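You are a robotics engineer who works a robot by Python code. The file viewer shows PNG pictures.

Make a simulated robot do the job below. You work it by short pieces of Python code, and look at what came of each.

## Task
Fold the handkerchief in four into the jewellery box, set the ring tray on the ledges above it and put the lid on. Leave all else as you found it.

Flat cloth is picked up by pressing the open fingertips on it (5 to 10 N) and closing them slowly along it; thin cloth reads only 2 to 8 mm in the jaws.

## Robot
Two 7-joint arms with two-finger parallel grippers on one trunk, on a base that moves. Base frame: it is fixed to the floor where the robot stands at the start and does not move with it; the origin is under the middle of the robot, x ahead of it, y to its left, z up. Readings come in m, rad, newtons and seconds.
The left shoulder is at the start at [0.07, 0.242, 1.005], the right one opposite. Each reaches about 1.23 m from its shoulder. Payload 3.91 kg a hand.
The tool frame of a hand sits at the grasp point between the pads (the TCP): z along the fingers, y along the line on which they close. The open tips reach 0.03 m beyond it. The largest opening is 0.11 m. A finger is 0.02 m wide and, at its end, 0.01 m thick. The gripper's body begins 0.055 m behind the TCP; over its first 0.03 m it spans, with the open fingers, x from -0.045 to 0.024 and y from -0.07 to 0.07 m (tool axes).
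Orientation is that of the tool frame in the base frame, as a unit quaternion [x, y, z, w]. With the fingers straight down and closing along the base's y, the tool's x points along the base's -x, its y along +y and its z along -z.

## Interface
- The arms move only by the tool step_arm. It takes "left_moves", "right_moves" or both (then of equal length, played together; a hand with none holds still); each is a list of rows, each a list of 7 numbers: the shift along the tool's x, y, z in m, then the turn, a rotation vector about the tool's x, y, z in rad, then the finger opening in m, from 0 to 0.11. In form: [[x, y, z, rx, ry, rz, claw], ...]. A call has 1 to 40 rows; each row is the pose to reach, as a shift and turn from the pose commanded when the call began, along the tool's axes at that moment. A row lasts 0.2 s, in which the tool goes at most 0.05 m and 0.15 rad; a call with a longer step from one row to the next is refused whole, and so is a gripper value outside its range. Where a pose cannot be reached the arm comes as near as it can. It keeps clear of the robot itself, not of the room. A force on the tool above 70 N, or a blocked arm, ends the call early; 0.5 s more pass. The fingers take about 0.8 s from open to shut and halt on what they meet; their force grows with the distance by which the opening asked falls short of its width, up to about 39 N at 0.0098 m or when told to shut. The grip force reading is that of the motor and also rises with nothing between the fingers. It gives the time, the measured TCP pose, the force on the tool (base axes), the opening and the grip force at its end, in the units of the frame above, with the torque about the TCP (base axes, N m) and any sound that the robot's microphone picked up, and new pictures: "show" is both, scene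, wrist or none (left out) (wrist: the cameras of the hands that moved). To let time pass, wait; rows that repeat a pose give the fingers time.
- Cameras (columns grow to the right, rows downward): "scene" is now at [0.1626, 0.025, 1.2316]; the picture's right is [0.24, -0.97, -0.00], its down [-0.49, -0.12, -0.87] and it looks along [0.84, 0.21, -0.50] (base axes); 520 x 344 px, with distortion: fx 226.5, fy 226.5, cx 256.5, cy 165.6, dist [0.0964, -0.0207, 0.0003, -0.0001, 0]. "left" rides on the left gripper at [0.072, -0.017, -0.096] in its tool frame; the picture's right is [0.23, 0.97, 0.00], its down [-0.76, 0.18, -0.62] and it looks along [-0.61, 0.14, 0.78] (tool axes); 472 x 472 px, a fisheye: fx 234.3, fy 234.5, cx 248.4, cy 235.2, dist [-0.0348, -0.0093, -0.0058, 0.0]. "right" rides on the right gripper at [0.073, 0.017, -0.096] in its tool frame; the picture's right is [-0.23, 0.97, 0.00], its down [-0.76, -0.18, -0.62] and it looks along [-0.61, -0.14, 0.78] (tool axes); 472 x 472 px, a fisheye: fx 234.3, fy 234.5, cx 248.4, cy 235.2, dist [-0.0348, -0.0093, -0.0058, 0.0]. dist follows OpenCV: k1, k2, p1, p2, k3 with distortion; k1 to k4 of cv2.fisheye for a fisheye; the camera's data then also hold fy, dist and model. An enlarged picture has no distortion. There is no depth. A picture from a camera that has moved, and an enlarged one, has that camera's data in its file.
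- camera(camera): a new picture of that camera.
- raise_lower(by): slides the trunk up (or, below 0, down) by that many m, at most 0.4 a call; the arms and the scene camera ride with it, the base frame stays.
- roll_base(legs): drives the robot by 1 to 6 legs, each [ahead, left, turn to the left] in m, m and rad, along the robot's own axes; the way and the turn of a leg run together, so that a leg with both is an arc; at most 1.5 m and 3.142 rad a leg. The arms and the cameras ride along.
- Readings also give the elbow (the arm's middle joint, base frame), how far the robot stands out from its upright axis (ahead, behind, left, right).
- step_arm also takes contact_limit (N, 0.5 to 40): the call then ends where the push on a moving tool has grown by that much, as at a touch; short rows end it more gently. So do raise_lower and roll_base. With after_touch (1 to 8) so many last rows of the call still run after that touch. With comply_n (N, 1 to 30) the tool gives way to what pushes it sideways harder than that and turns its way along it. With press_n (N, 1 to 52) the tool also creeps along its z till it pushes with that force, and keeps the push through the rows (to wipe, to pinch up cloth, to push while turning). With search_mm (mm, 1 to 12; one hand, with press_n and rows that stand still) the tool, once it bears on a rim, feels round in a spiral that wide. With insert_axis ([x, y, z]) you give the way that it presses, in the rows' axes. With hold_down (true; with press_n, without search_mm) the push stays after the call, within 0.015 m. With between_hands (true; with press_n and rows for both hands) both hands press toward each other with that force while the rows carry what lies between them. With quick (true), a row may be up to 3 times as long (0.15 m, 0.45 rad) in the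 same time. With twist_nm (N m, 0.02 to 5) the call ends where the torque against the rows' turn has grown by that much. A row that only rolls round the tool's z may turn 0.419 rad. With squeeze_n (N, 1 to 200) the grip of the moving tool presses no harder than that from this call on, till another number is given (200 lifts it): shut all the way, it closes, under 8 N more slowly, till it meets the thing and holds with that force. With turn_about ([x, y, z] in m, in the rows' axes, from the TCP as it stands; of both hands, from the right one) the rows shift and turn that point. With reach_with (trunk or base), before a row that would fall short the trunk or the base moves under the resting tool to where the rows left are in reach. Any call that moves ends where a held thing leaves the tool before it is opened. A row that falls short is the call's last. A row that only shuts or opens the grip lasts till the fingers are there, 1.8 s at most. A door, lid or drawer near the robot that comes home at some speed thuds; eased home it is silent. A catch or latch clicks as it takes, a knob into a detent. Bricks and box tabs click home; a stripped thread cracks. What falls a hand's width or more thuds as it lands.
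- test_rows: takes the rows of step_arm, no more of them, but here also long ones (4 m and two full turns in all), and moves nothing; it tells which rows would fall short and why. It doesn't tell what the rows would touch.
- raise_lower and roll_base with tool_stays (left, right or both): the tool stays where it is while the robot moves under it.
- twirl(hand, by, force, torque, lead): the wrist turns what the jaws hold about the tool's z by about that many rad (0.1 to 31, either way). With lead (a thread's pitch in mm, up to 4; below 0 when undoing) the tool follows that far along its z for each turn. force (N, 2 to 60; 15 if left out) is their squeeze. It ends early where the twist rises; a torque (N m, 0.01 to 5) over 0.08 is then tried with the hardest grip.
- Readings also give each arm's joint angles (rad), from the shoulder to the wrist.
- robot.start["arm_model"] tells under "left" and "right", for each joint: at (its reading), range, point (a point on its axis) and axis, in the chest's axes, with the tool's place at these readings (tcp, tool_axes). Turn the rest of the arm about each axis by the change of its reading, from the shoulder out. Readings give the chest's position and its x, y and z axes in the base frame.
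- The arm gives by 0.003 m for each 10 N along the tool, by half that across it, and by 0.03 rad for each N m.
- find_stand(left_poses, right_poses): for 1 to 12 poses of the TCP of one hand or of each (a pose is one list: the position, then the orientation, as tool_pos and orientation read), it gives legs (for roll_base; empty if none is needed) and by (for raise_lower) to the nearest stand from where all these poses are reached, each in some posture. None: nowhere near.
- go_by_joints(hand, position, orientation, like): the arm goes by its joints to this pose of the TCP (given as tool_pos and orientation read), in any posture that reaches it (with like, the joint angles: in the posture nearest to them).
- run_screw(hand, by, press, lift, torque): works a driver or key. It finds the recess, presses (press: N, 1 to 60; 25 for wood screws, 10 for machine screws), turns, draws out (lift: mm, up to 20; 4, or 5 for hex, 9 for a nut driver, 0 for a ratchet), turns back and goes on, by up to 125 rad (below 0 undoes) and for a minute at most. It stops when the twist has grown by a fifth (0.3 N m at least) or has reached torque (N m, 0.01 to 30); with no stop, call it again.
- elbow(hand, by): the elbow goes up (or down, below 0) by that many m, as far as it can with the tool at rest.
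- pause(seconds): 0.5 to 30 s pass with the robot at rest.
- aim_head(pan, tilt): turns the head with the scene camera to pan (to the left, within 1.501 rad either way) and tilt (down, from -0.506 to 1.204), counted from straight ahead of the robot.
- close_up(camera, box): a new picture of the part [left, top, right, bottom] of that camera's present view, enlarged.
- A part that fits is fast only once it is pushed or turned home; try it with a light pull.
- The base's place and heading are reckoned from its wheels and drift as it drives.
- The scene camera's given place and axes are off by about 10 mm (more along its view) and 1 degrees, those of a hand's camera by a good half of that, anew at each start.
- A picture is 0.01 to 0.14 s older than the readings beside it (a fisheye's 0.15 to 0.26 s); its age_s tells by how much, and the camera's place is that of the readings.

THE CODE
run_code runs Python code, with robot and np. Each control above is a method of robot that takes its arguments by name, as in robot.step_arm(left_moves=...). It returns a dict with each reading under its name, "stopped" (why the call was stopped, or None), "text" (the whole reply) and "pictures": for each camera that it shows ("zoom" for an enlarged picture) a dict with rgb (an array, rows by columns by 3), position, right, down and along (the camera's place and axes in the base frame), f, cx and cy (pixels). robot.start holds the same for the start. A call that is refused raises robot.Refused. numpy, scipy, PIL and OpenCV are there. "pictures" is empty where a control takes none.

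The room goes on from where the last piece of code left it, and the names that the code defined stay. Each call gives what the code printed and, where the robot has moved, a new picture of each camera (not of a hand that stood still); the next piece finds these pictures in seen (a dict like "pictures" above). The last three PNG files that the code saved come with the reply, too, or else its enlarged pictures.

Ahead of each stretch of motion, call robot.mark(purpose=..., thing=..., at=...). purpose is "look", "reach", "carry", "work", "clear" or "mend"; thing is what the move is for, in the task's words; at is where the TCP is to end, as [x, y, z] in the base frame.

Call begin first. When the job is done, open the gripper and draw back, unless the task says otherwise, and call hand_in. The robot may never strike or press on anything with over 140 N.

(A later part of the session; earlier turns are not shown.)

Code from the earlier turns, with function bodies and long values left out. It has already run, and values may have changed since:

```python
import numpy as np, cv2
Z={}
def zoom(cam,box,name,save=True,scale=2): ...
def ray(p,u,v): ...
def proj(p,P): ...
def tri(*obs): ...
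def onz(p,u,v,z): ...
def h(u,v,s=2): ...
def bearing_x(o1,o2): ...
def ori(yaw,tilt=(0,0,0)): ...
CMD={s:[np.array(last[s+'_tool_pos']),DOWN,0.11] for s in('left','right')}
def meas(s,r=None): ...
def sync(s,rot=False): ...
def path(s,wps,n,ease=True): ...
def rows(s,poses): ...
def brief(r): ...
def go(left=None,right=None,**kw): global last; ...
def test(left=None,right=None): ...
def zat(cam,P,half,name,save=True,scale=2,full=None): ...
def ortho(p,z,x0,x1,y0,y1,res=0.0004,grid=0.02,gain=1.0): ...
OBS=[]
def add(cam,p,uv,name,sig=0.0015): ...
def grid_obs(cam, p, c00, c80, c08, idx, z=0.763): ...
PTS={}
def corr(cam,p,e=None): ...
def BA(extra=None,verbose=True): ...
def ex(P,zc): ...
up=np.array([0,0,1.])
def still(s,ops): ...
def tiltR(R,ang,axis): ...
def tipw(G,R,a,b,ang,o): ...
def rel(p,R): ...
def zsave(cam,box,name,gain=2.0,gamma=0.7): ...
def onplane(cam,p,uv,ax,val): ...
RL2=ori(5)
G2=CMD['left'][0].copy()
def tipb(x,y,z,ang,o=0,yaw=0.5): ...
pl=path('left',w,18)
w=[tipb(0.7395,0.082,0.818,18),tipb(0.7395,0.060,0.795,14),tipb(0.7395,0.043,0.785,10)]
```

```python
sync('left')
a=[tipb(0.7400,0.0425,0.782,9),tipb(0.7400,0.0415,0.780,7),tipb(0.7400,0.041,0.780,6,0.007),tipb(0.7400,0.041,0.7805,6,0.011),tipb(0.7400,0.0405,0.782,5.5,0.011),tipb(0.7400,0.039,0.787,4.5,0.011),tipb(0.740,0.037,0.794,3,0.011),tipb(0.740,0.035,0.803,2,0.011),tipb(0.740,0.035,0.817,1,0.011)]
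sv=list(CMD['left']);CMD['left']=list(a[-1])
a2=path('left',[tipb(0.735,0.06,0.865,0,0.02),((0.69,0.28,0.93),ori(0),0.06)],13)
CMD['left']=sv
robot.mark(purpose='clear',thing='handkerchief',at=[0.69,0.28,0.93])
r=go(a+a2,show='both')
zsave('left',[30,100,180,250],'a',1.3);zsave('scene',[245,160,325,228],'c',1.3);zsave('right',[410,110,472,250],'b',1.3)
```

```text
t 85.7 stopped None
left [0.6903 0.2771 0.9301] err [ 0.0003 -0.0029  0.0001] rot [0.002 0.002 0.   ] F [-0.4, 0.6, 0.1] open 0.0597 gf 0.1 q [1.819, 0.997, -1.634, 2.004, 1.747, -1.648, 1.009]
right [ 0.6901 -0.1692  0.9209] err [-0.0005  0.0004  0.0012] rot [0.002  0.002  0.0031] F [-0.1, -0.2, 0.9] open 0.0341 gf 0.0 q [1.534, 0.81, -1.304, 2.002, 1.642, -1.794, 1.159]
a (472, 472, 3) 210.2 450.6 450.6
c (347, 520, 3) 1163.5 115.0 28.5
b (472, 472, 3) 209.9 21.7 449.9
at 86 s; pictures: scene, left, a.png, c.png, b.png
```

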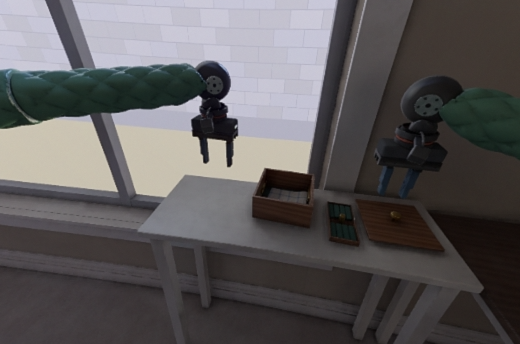

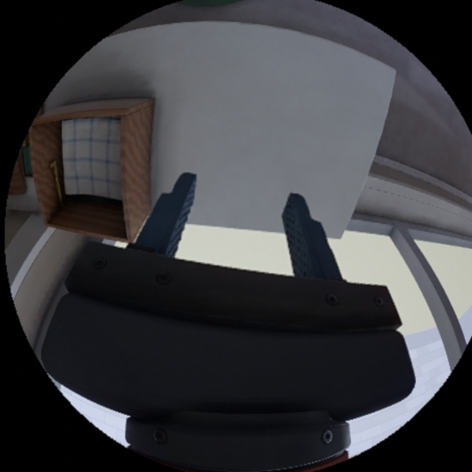

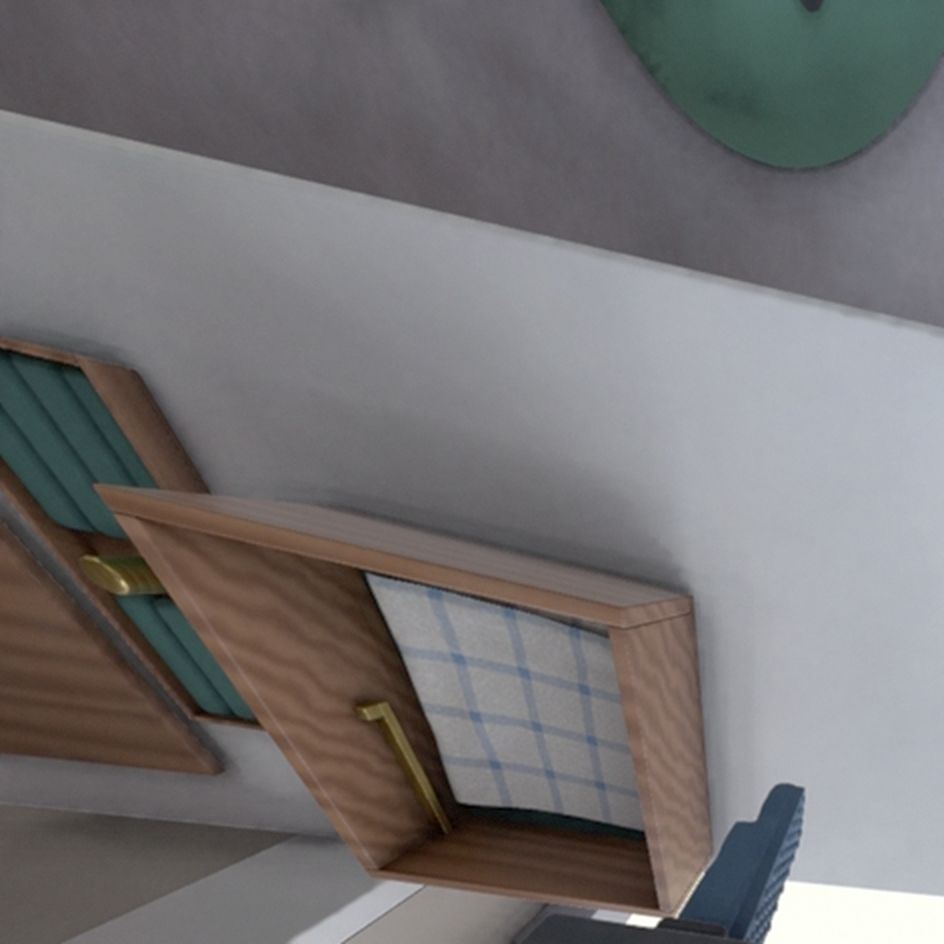

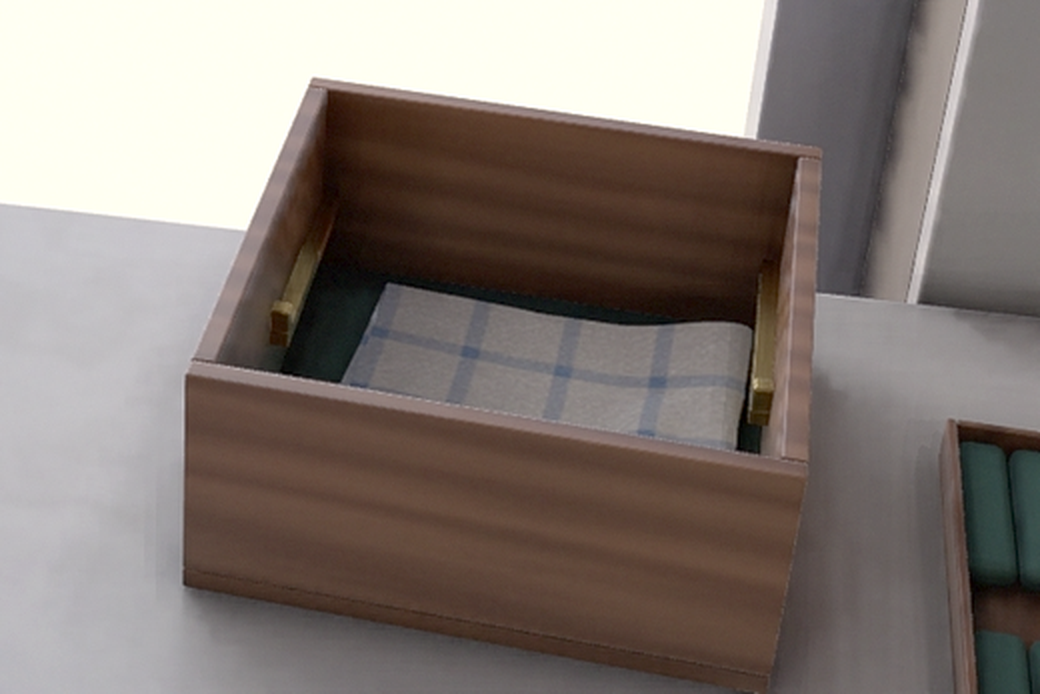

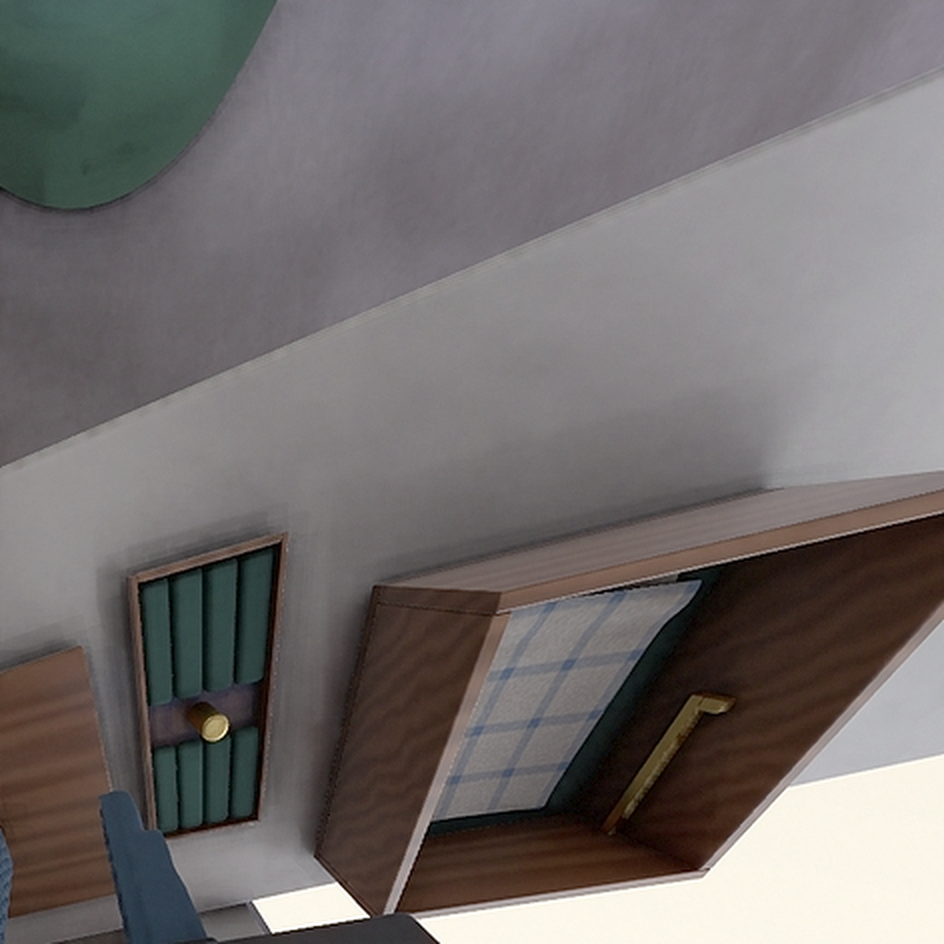

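```python
sync('right');sync('left')
Z['l3']=Z['a'];Z['s3']=Z['c']
robot.mark(purpose='reach',thing='ring tray',at=[0.7007,-0.0828,0.797])
RT=ori(2)
r=go(right=path('right',[((0.698,-0.098,0.875),RT,0.032),((0.7007,-0.0828,0.835),RT,0.03)],9),show='both')
POSE3=meas('right')
zsave('right',[150,40,350,280],'r3',1.3);zsave('scene',[305,165,385,250],'s3t',1.3);zsave('right',[320,60,472,260],'r3b',1.3)
```

```text
t 87.8 stopped None
left [0.6904 0.2774 0.93  ] err [ 0.0001  0.0003 -0.0001] rot [0.002 0.002 0.   ] F [0.3, 0.4, -0.5] open 0.0597 gf 0.1 q [1.82, 0.997, -1.635, 2.004, 1.747, -1.646, 1.009]
right [ 0.7007 -0.0833  0.8319] err [ 0.     -0.0005 -0.0031] rot [-0.      0.002   0.0011] F [-0.1, 0.0, 0.1] open 0.0307 gf 0.0 q [1.461, 0.667, -1.395, 1.965, 1.524, -1.702, 1.25]
r3 (472, 472, 3) 305.1 231.4 408.2
s3t (347, 520, 3) 938.7 -98.2 2.5
r3b (472, 472, 3) 203.4 35.7 436.0
at 88 s; pictures: scene, right, r3.png, s3t.png, r3b.png
```

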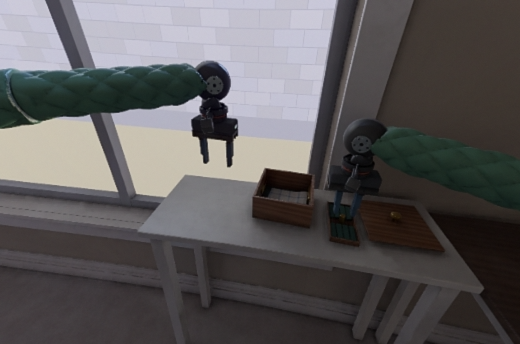

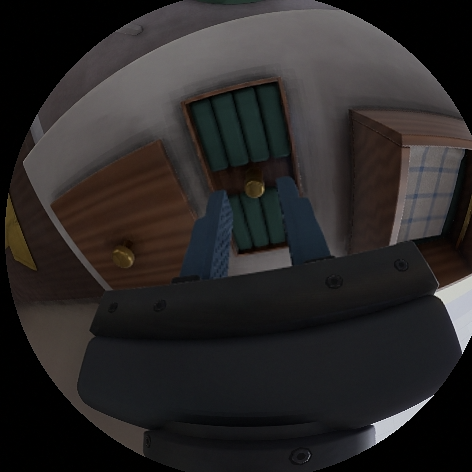

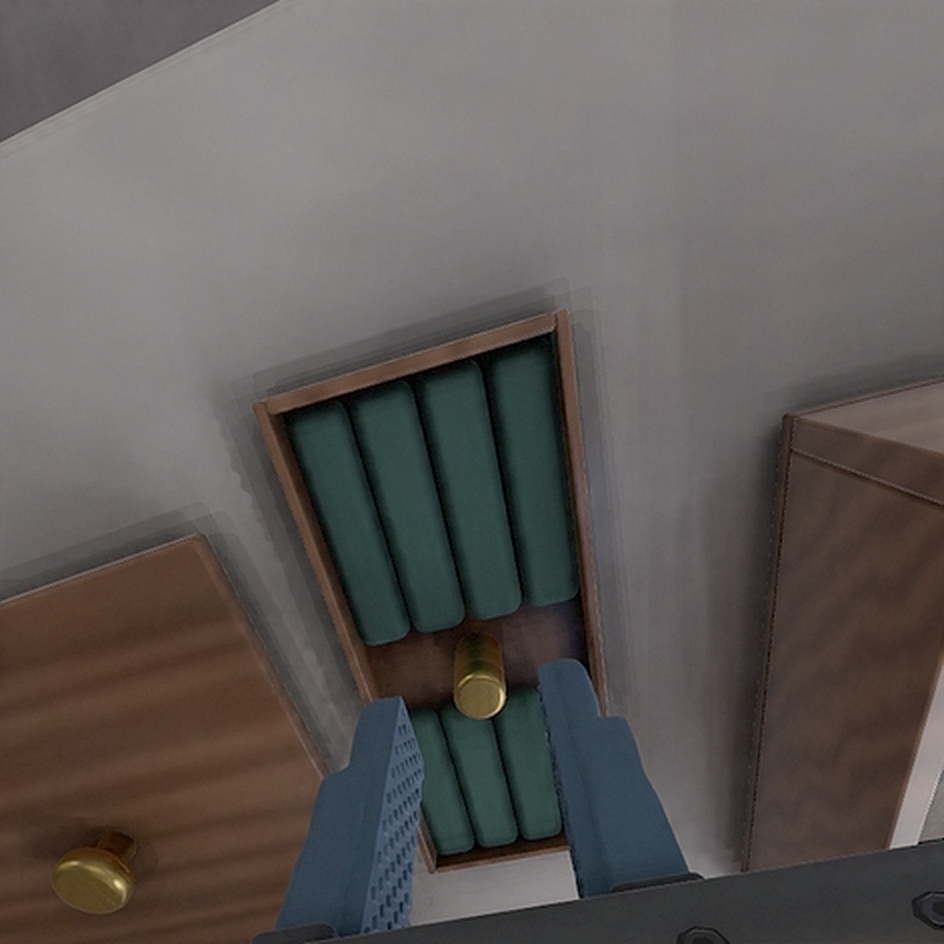

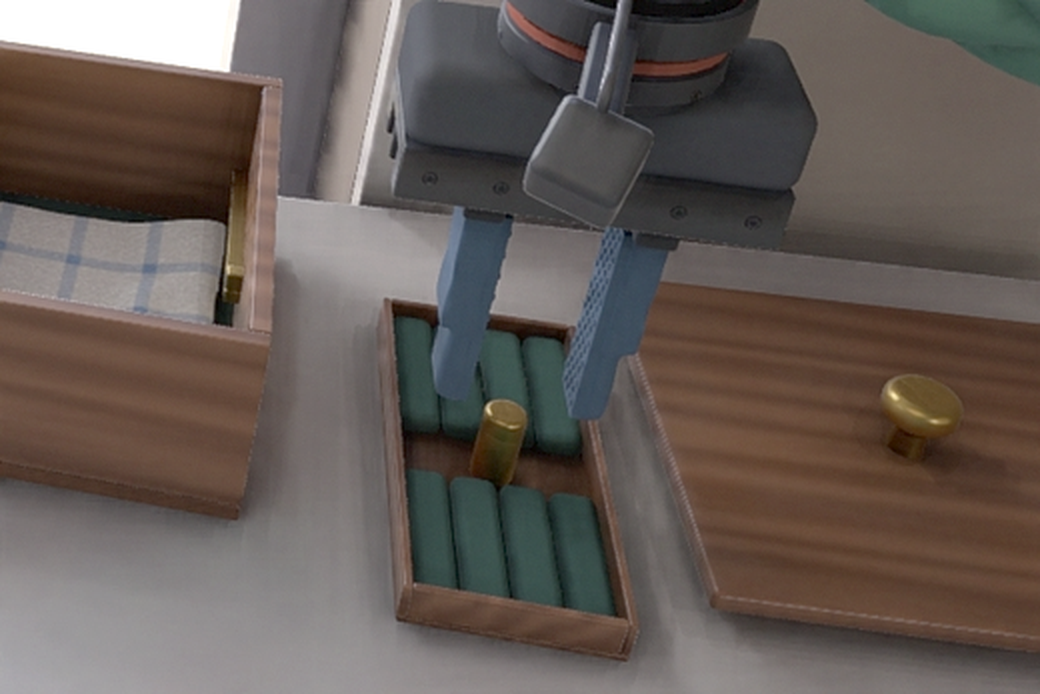

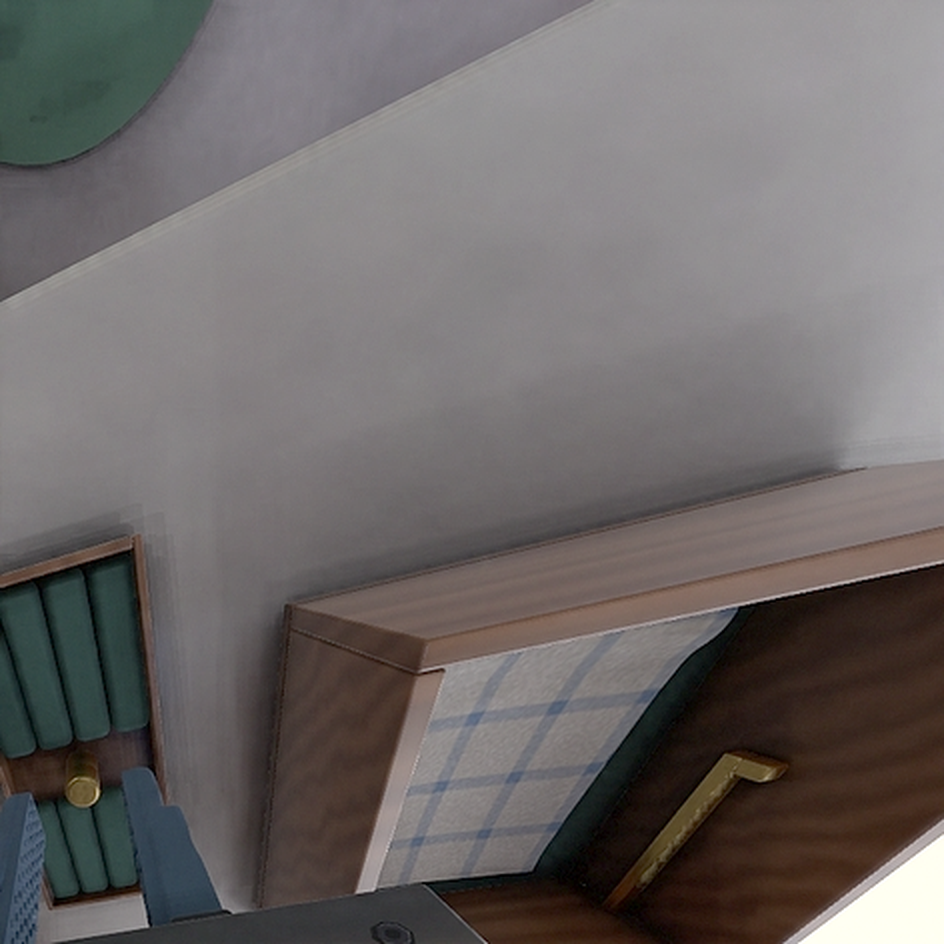

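```python
# drop one misread corner
OBS[:]=[o for o in OBS if not(o[1] is Z['r2_ledge'] and o[3]=='bFLt')]
for n,uv in dict(tNL=(568,310),tNR=(253,405),tFR=(432,872),post=(481,697),lNL=(204,535),bNRb=(785,415),knob=(90,886)).items(): add('right',Z['r3'],h(*uv),n,0.002)
for n,uv in dict(bNRt=(426,641),bNRi=(445,669),bNRb=(286,604),stopLbot=(724,754),stopLtopw=(790,765),bNLb=(866,467)).items(): add('right',Z['r3b'],h(*uv),n,0.003)
for n,uv in dict(post=(506,412),knob=(922,397),tFL=(384,298),tNR=(637,625),lNL=(714,596),bNRt=(269,337),bFRt=(282,79),bNRb=(238,519)).items(): add('scene',Z['s3t'],h(*uv),n,0.0015)
for n,uv in dict(bNRt=(94,484),bNLt=(625,609),bNLb=(692,596),bFRt=(371,877),bFLt=(672,917),post=(97,574),bNRi=(130,516),bNLi=(610,629)).items(): add('left',Z['l3'],h(*uv),n,0.003)
def ex2(P,zc):
    a=list(ex(P,zc));zt_=np.mean([P[n][2] for n in('tNL','tNR','tFL','tFR')]);a+=[(P[n][2]-zt_)/.0004 for n in('tNL','tNR','tFL','tFR')]
    zl=np.mean([P[n][2] for n in('lNL','lNR','lFL','lFR')]);a+=[(P[n][2]-zl)/.0004 for n in('lNL','lNR','lFL','lFR')]
    return np.array(a)
s=BA(ex2)
def rect(pre,suf=''):
    q={k:PTS[pre+k+suf][:2] for k in('NL','NR','FL','FR')};c=np.mean(list(q.values()),0)
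    a=(q['FL']+q['FR']-q['NL']-q['NR'])/2;b=(q['FL']+q['NL']-q['FR']-q['NR'])/2
    print(pre,c,np.linalg.norm(a),np.linalg.norm(b),np.degrees(np.arctan2(a[1],a[0])),np.degrees(np.arctan2(-b[0],b[1])))
rect('t');rect('b','t');rect('l')
```

```text
{'scene': array([ 0.0013,  0.0062,  0.0147,  0.0027, -0.0041, -0.017 ]), 'left': array([ 0.0032,  0.0035, -0.0064, -0.0126,  0.0054,  0.0116]), 'right': array([-0.0031,  0.0034, -0.0026, -0.0064, -0.0043,  0.0031])} [0.01   0.0009 0.0303 0.7598] cost 80.9576532722319 574
[('right', 'tNR', np.float64(2.3)), ('right', 'tFR', np.float64(2.1)), ('right', 'lNL', np.float64(2.1)), ('left', 'bNLb', np.float64(2.2)), ('right', 'bFLt', np.float64(3.9)), ('right', 'tNL', np.float64(3.0)), ('right', 'tNR', np.float64(5.4)), ('right', 'lNL', np.float64(3.4)), ('right', 'bFLi', np.float64(2.1)), ('scene', 'ledgeLFi', np.float64(2.9)), ('right', 'stopLbot', np.float64(2.2)), ('scene', 'bNRt', np.float64(3.0))]
bFLi [0.8107 0.1598 0.8341]
bFLt [0.8164 0.1662 0.8344]
bFRb [0.8226 0.0051 0.7559]
bFRt [0.8193 0.0025 0.8338]
bNLb [0.6548 0.1641 0.7591]
bNLi [0.6622 0.1573 0.8329]
bNLt [0.6544 0.1645 0.8339]
bNRb [ 0.6577 -0.0003  0.757 ]
bNRi [0.6636 0.005  0.8329]
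bNRt [ 0.6567 -0.0014  0.8333]
floorFL [0.8111 0.1593 0.7659]
g41 [0.6731 0.4061 0.7599]
g42 [0.6755 0.376  0.76  ]
g43 [0.6784 0.3457 0.7599]
g44 [0.6818 0.3158 0.7599]
g45 [0.6844 0.2856 0.7598]
g46 [0.6856 0.2553 0.7596]
g47 [0.6858 0.2243 0.7597]
knob [ 0.742  -0.2198  0.7911]
lFL [ 0.8205 -0.1309  0.7661]
lFR [ 0.8334 -0.2955  0.766 ]
lNL [ 0.6539 -0.1461  0.766 ]
lNR [ 0.6703 -0.3092  0.7661]
ledgeLFi [0.8109 0.1546 0.7929]
post [ 0.7017 -0.083   0.7869]
stopLbot [0.7319 0.1531 0.7879]
stopLtopw [0.7312 0.1579 0.8008]
tFL [ 0.7747 -0.0453  0.7711]
tFR [ 0.7765 -0.1142  0.7711]
tNL [ 0.6279 -0.0514  0.7711]
tNR [ 0.6303 -0.1205  0.7711]
t [ 0.7024 -0.0829] 0.14668693154269885 0.06906011864961885 2.420926191161843 1.7670088394343928
b [0.7367 0.083 ] 0.16234764671908267 0.1648031064607481 0.9988574360288925 0.9087166664936773
l [ 0.7445 -0.2204] 0.16548090241299931 0.16451449272139304 5.02834954624646 5.106334186416467
at 88 s; pictures: none, as the robot has not moved
```

```python
sync('right')
RT=ori(2.2)
PT=np.array([0.7018,-0.083,0.7975])
robot.mark(purpose='reach',thing='ring tray',at=PT.tolist())
r=go(right=path('right',[(PT,RT,0.028)],5))
r=go(right=still('right',[0.0]),squeeze_n=30,show='both')
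POSE_G=meas('right')
zsave('right',[150,40,350,280],'r4',1.3);zsave('scene',[305,175,385,250],'s4',1.3)
```

```text
t 89.2 stopped None
left [0.6903 0.2775 0.93  ] err [ 0.      0.0004 -0.0001] rot [0.002 0.002 0.   ] F [0.5, 0.4, -1.0] open 0.0597 gf 0.1 q [1.82, 0.997, -1.635, 2.004, 1.747, -1.646, 1.009]
right [ 0.7008 -0.0836  0.7997] err [-0.001  -0.0006  0.0022] rot [-0.002   0.002  -0.0024] F [-0.2, -0.7, -0.3] open 0.0291 gf 0.0 q [1.424, 0.667, -1.414, 1.962, 1.48, -1.676, 1.243]
t 90.6 stopped None
left [0.6904 0.2774 0.93  ] err [ 0.0001  0.0003 -0.0001] rot [0.002 0.002 0.   ] F [0.2, -0.6, 0.1] open 0.0597 gf 0.0 q [1.82, 0.997, -1.635, 2.004, 1.747, -1.646, 1.009]
right [ 0.7012 -0.0834  0.7999] err [-0.0006 -0.0004  0.0024] rot [-0.006   0.0019 -0.0024] F [-0.2, -1.0, 1.3] open 0.0126 gf 27.7 q [1.424, 0.665, -1.412, 1.958, 1.482, -1.677, 1.243]
r4 (472, 472, 3) 305.1 231.4 408.2
s4 (347, 520, 3) 1063.2 -145.4 -43.0
at 91 s; pictures: scene, right, r4.png, s4.png
```

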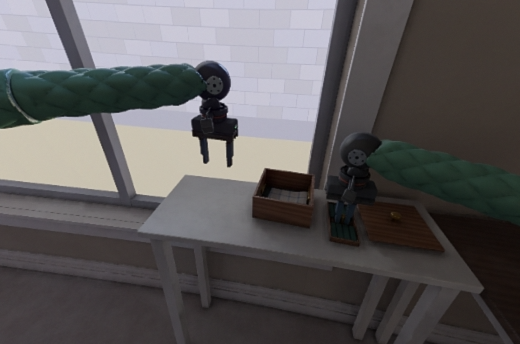

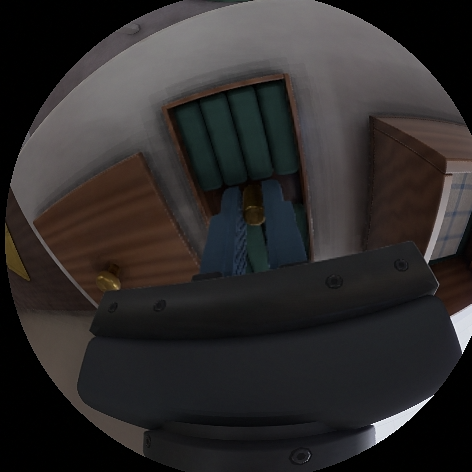

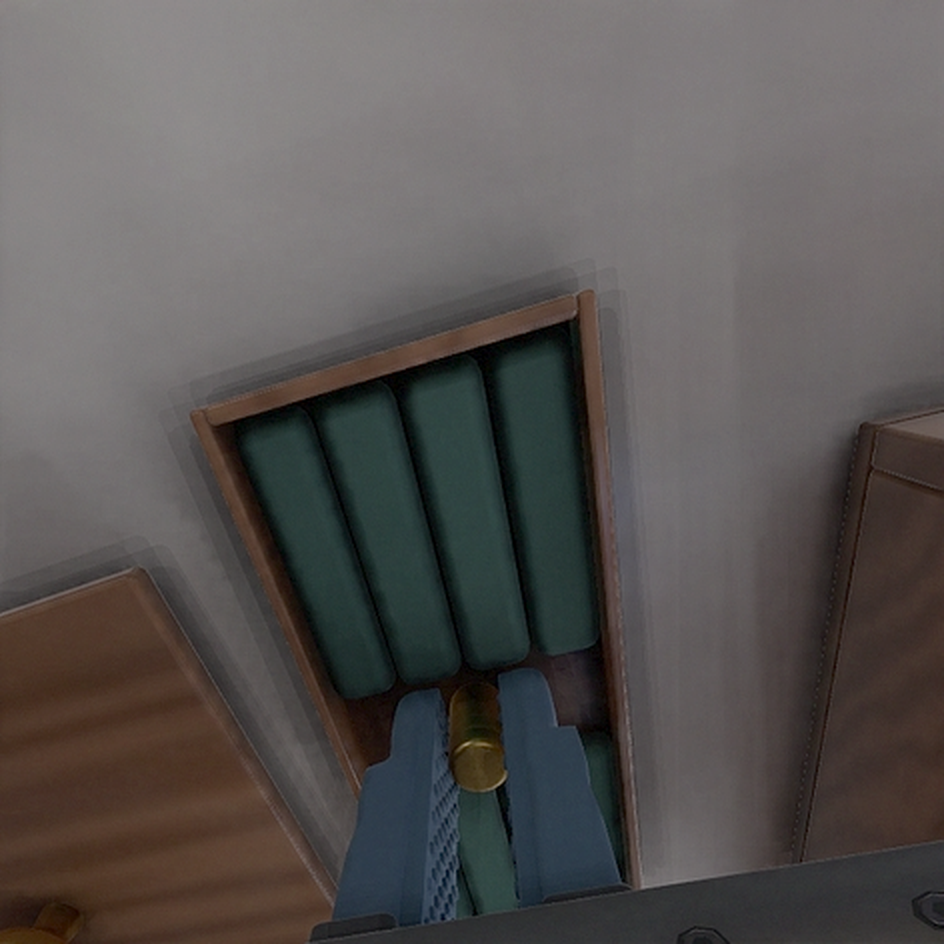

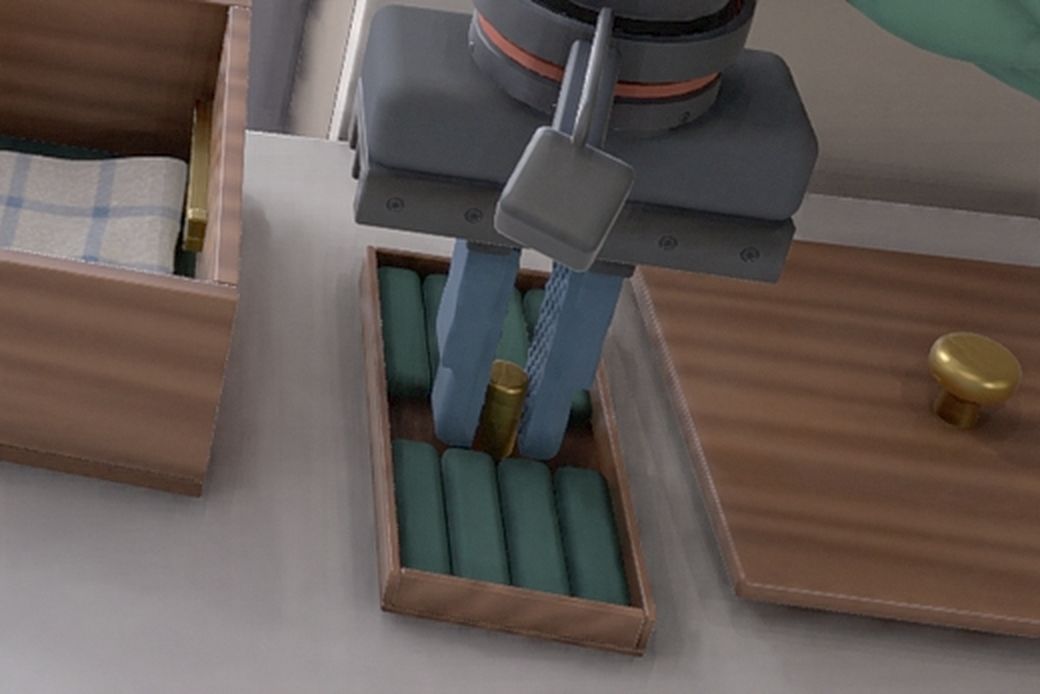

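```python
sync('right')
g=CMD['right'][0].copy()
RB=ori(90.95)
robot.mark(purpose='carry',thing='ring tray',at=[0.7735,0.0836,0.886])
pr=path('right',[(g+up*0.05,RT,0),((0.705,-0.068,0.897),ori(12),0),((0.745,0.03,0.905),ori(68),0),((0.7725,0.0836,0.888),RB,0)],24)
test(right=pr)
r=go(right=pr,show='both')
POSE5=meas('right')
zsave('right',[110,50,370,280],'r5',1.3);zsave('scene',[245,145,330,215],'s5',1.3);zsave('left',[30,140,150,250],'l5',1.3)
```

```text
every row is in reach
t 95.9 stopped None
left [0.6905 0.2759 0.932 ] err [ 0.0002 -0.0012  0.0019] rot [0.002 0.002 0.   ] F [0.0, 1.0, -0.3] open 0.0597 gf 0.1 q [1.826, 0.995, -1.639, 2.005, 1.749, -1.646, 1.012]
right [0.7735 0.084  0.8867] err [ 0.001   0.0004 -0.0013] rot [-0.0042 -0.0043 -0.0024] F [0.6, 0.5, -0.6] open 0.0126 gf 27.2 q [1.548, 0.328, -1.395, 1.632, 1.546, -1.738, -0.286]
r5 (472, 472, 3) 251.4 259.7 381.3
s5 (347, 520, 3) 1125.0 107.8 102.3
l5 (472, 472, 3) 366.5 637.0 356.1
at 96 s; pictures: scene, right, r5.png, s5.png, l5.png
```

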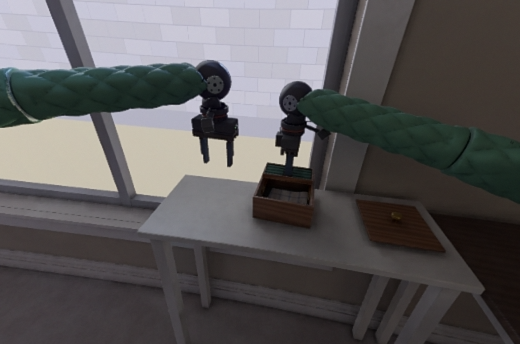

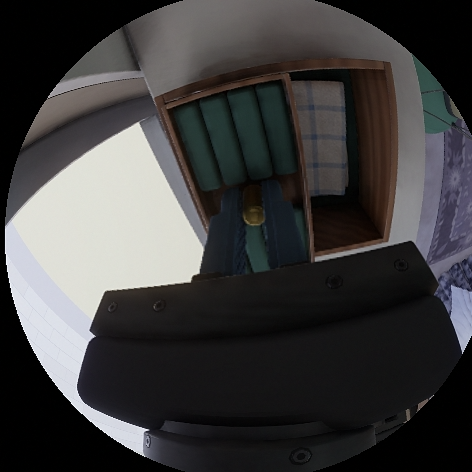

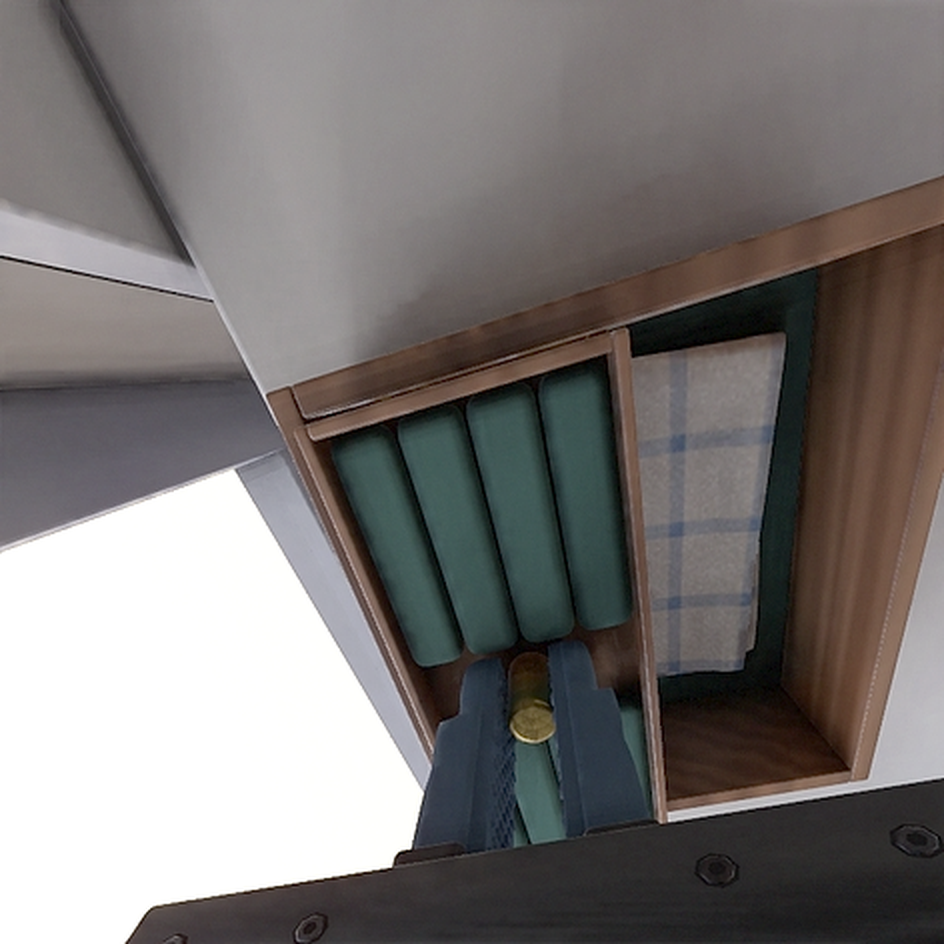

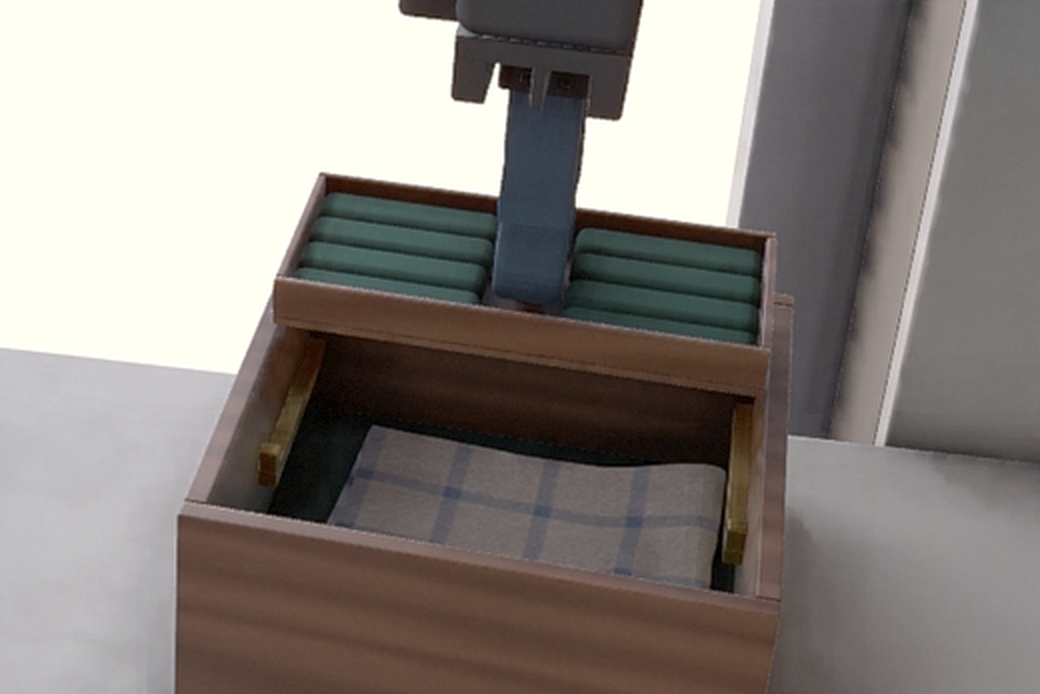

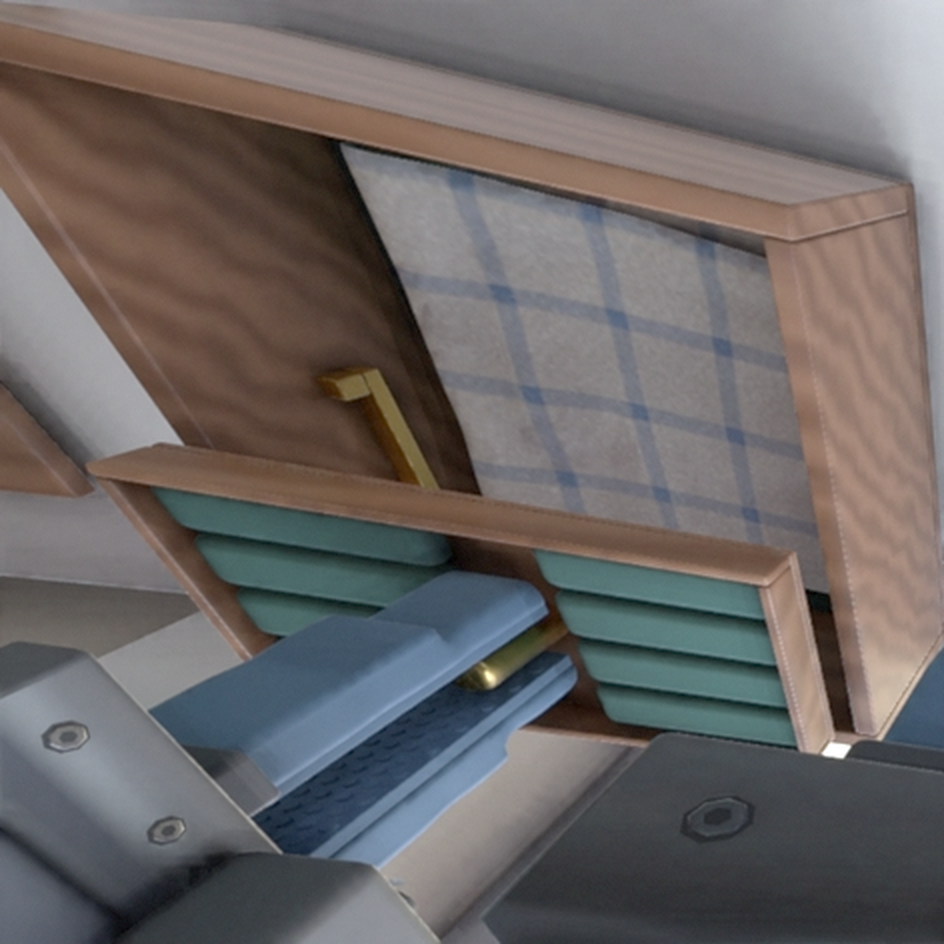

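```python
ztr=0.7715+(POSE5[0][2]-POSE_G[0][2]);zr=0.834
def oz(cam,n,uv,z): return onplane(cam,Z[n],h(*uv),2,z)
print('right cam: tray FR',oz('right','r5',(293,427),ztr),'NR',oz('right','r5',(629,327),ztr),'near edge',oz('right','r5',(667,820),ztr))
print('  box FRi',oz('right','r5',(303,419),zr),'FRo',oz('right','r5',(266,394),zr),'Ri',oz('right','r5',(900,236),zr),'NLi',oz('right','r5',(850,770),zr),'NLo',oz('right','r5',(868,778),zr),'Li',oz('right','r5',(670,798),zr))
for n,uv in dict(FL=(321,173),FR=(777,233),NR=(770,349),NL=(275,277)).items(): print('scene tray',n,oz('scene','s5',uv,ztr))
for n,uv in dict(NLi=(208,502),NRi=(756,596),FRo=(793,296),NLo=(178,515),NRo=(780,611)).items(): print('scene box',n,oz('scene','s5',uv,zr))
print('left cam tray',oz('left','l5',(86,466),ztr),oz('left','l5',(772,583),ztr),'box NLi',oz('left','l5',(765,237),zr),'FLi',oz('left','l5',(857,735),zr),'Ri',oz('left','l5',(210,445),zr))
print(tri((corr('scene',Z['s5']),*h(770,349)),(corr('right',Z['r5']),*h(629,327)),(corr('left',Z['l5']),*h(86,466))))
print(tri((corr('scene',Z['s5']),*h(275,277)),(corr('left',Z['l5']),*h(772,583))))
print(tri((corr('scene',Z['s5']),*h(777,233)),(corr('right',Z['r5']),*h(293,427))))
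```

```text
right cam: tray FR [0.8091 0.0105 0.8583] NR [0.7379 0.0099 0.8583] near edge [0.7361 0.1473 0.8583]
  box FRi [0.8153 0.0095 0.834 ] FRo [0.8217 0.0029 0.834 ] Ri [0.677  0.0077 0.834 ] NLi [0.6607 0.1607 0.834 ] NLo [0.653  0.1666 0.834 ] Li [0.73   0.1607 0.834 ]
scene tray FL [0.8127 0.1586 0.8583]
scene tray FR [0.8148 0.0107 0.8583]
scene tray NR [0.7459 0.0095 0.8583]
scene tray NL [0.7448 0.158  0.8583]
scene box NLi [0.6616 0.1566 0.834 ]
scene box NRi [0.6619 0.0058 0.834 ]
scene box FRo [0.8182 0.0025 0.834 ]
scene box NLo [0.6536 0.1631 0.834 ]
scene box NRo [ 0.6574 -0.0006  0.834 ]
left cam tray [0.7404 0.0062 0.8583] [0.7396 0.1568 0.8583] box NLi [0.662 0.158 0.834] FLi [0.8155 0.1593 0.834 ] Ri [0.744  0.0062 0.834 ]
(array([0.7387, 0.01  , 0.8619]), [0.0009, 0.0002, 0.0009])
(array([0.739 , 0.1573, 0.8608]), [0.0011, 0.0011])
(array([0.8075, 0.0107, 0.8624]), [0.0002, 0.0002])
at 96 s; pictures: none, as the robot has not moved
```

```python
sync('right')
robot.mark(purpose='carry',thing='ring tray',at=[0.7742,0.0838,0.837])
r=go(right=path('right',[((0.7742,0.0838,0.878),RB,0),((0.7742,0.0838,0.832),RB,0)],14,ease=False),contact_limit=4,show='both')
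print(r['text'][:300]); print(r['right_moment'])
zsave('right',[110,50,370,280],'r6',1.3);zsave('scene',[245,155,330,225],'s6',1.3);zsave('left',[30,140,150,250],'l6',1.3)
```

```text
t 99.0 stopped stopped in row 13 (right hand): the force on the tool changed by as much as was asked; the commanded pose now lies on the row's line, as far along as the tool got
left [0.6916 0.2774 0.9298] err [ 0.0013  0.0003 -0.0003] rot [0.002 0.002 0.   ] F [0.2, 0.4, 0.6] open 0.0597 gf 0.0 q [1.824, 0.995, -1.639, 2.004, 1.749, -1.646, 1.011]
right [0.7733 0.0857 0.8426] err [0. 0. 0.] rot [-0.     -0.     -0.0024] F [0.9, 0.3, -1.3] open 0.0126 gf 27.4 q [1.499, 0.33, -1.412, 1.635, 1.504, -1.705, -0.291]
time: 99.0
left_tool_pos: [0.6916, 0.2774, 0.9298]
left_orientation: [0.0, 1.0, 0.001, -0.001]
left_wrist_force: [0.2, 0.4, 0.6]
left_moment: [0.0, -0.01, -0.01]
left_opening: 0.0597
left_gripper_force: 0.0
left_joint angles: [1.824, 0.995, -1.639, 2.004, 1.749, -1.646, 1.011]
left_elbow: [0.3859, 0
[-0.04, -0.02, -0.02]
r6 (472, 472, 3) 251.4 259.7 381.3
s6 (347, 520, 3) 1128.8 107.0 52.6
l6 (472, 472, 3) 366.5 637.0 356.1
at 99 s; pictures: scene, right, r6.png, s6.png, l6.png
```

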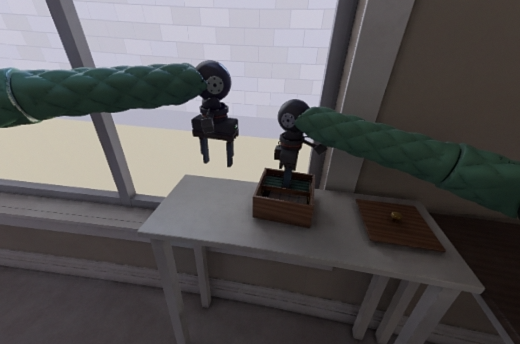

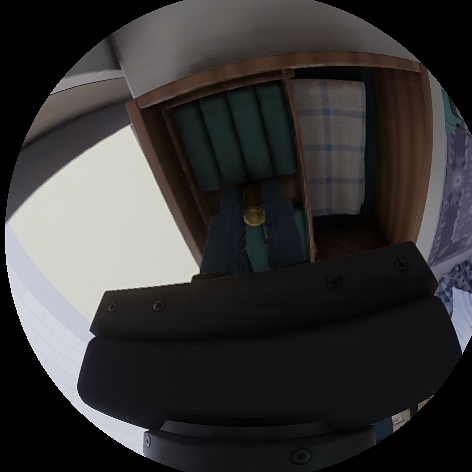

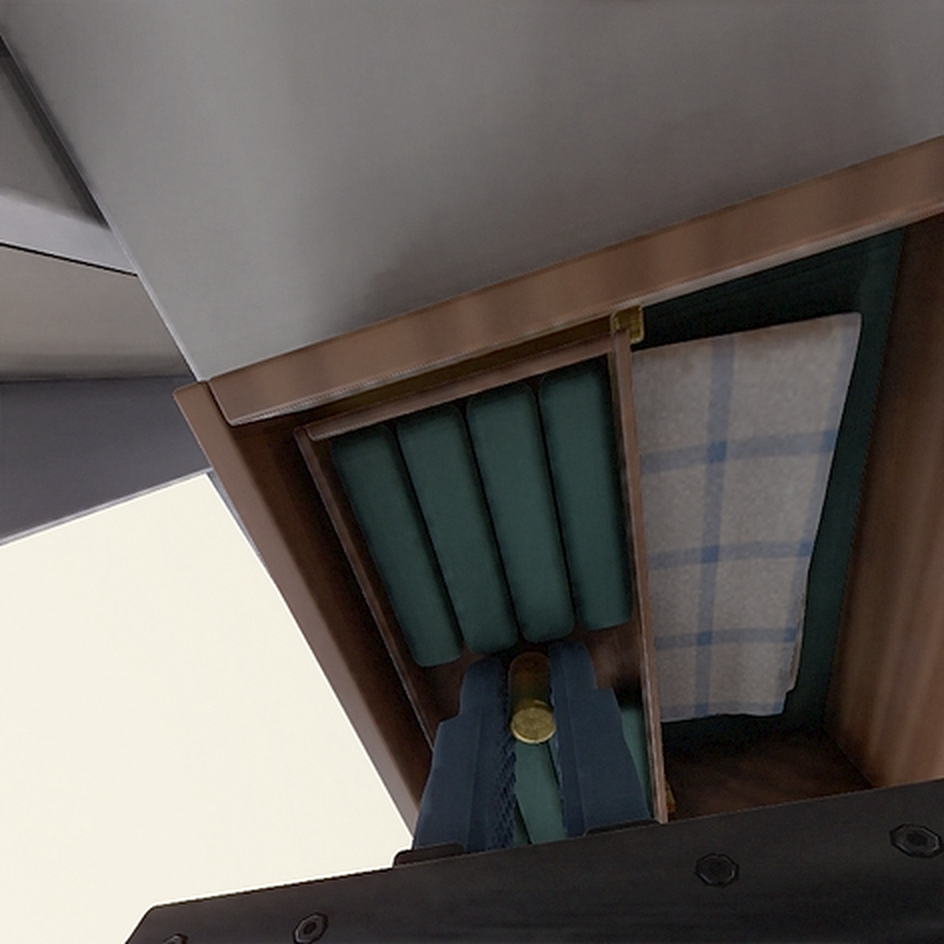

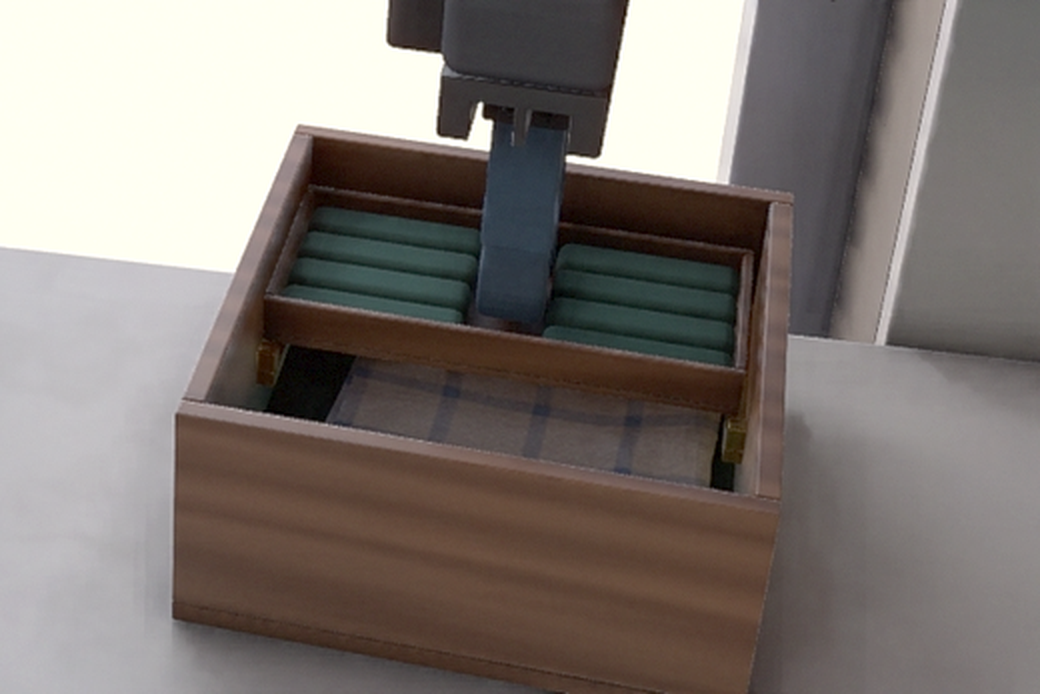

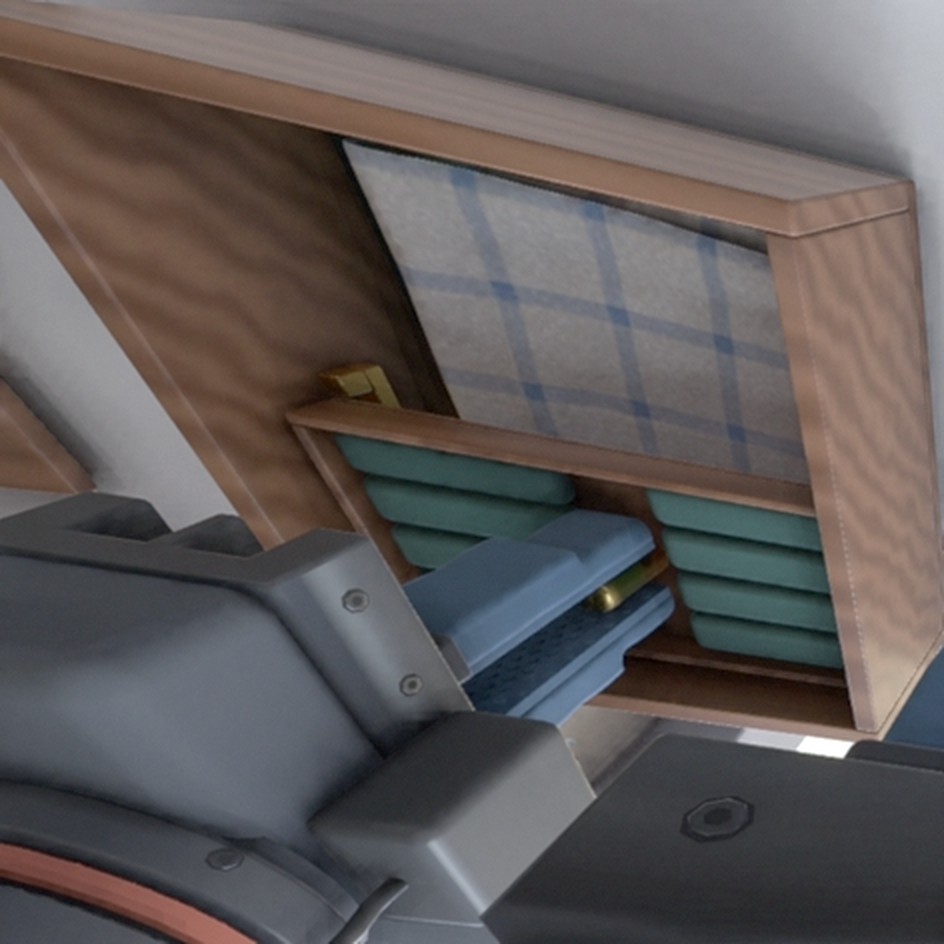

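```python
zsave('scene',[256,178,282,200],'a',2.2);zsave('scene',[294,184,320,206],'b',2.2);zsave('right',[265,55,315,105],'c',2.0)
```

```text
a (347, 520, 3) 3587.8 62.0 -196.8
b (347, 520, 3) 3574.8 -532.1 -287.7
c (472, 472, 3) 1102.0 -24.6 1167.2
at 99 s; pictures: a.png, b.png, c.png
```

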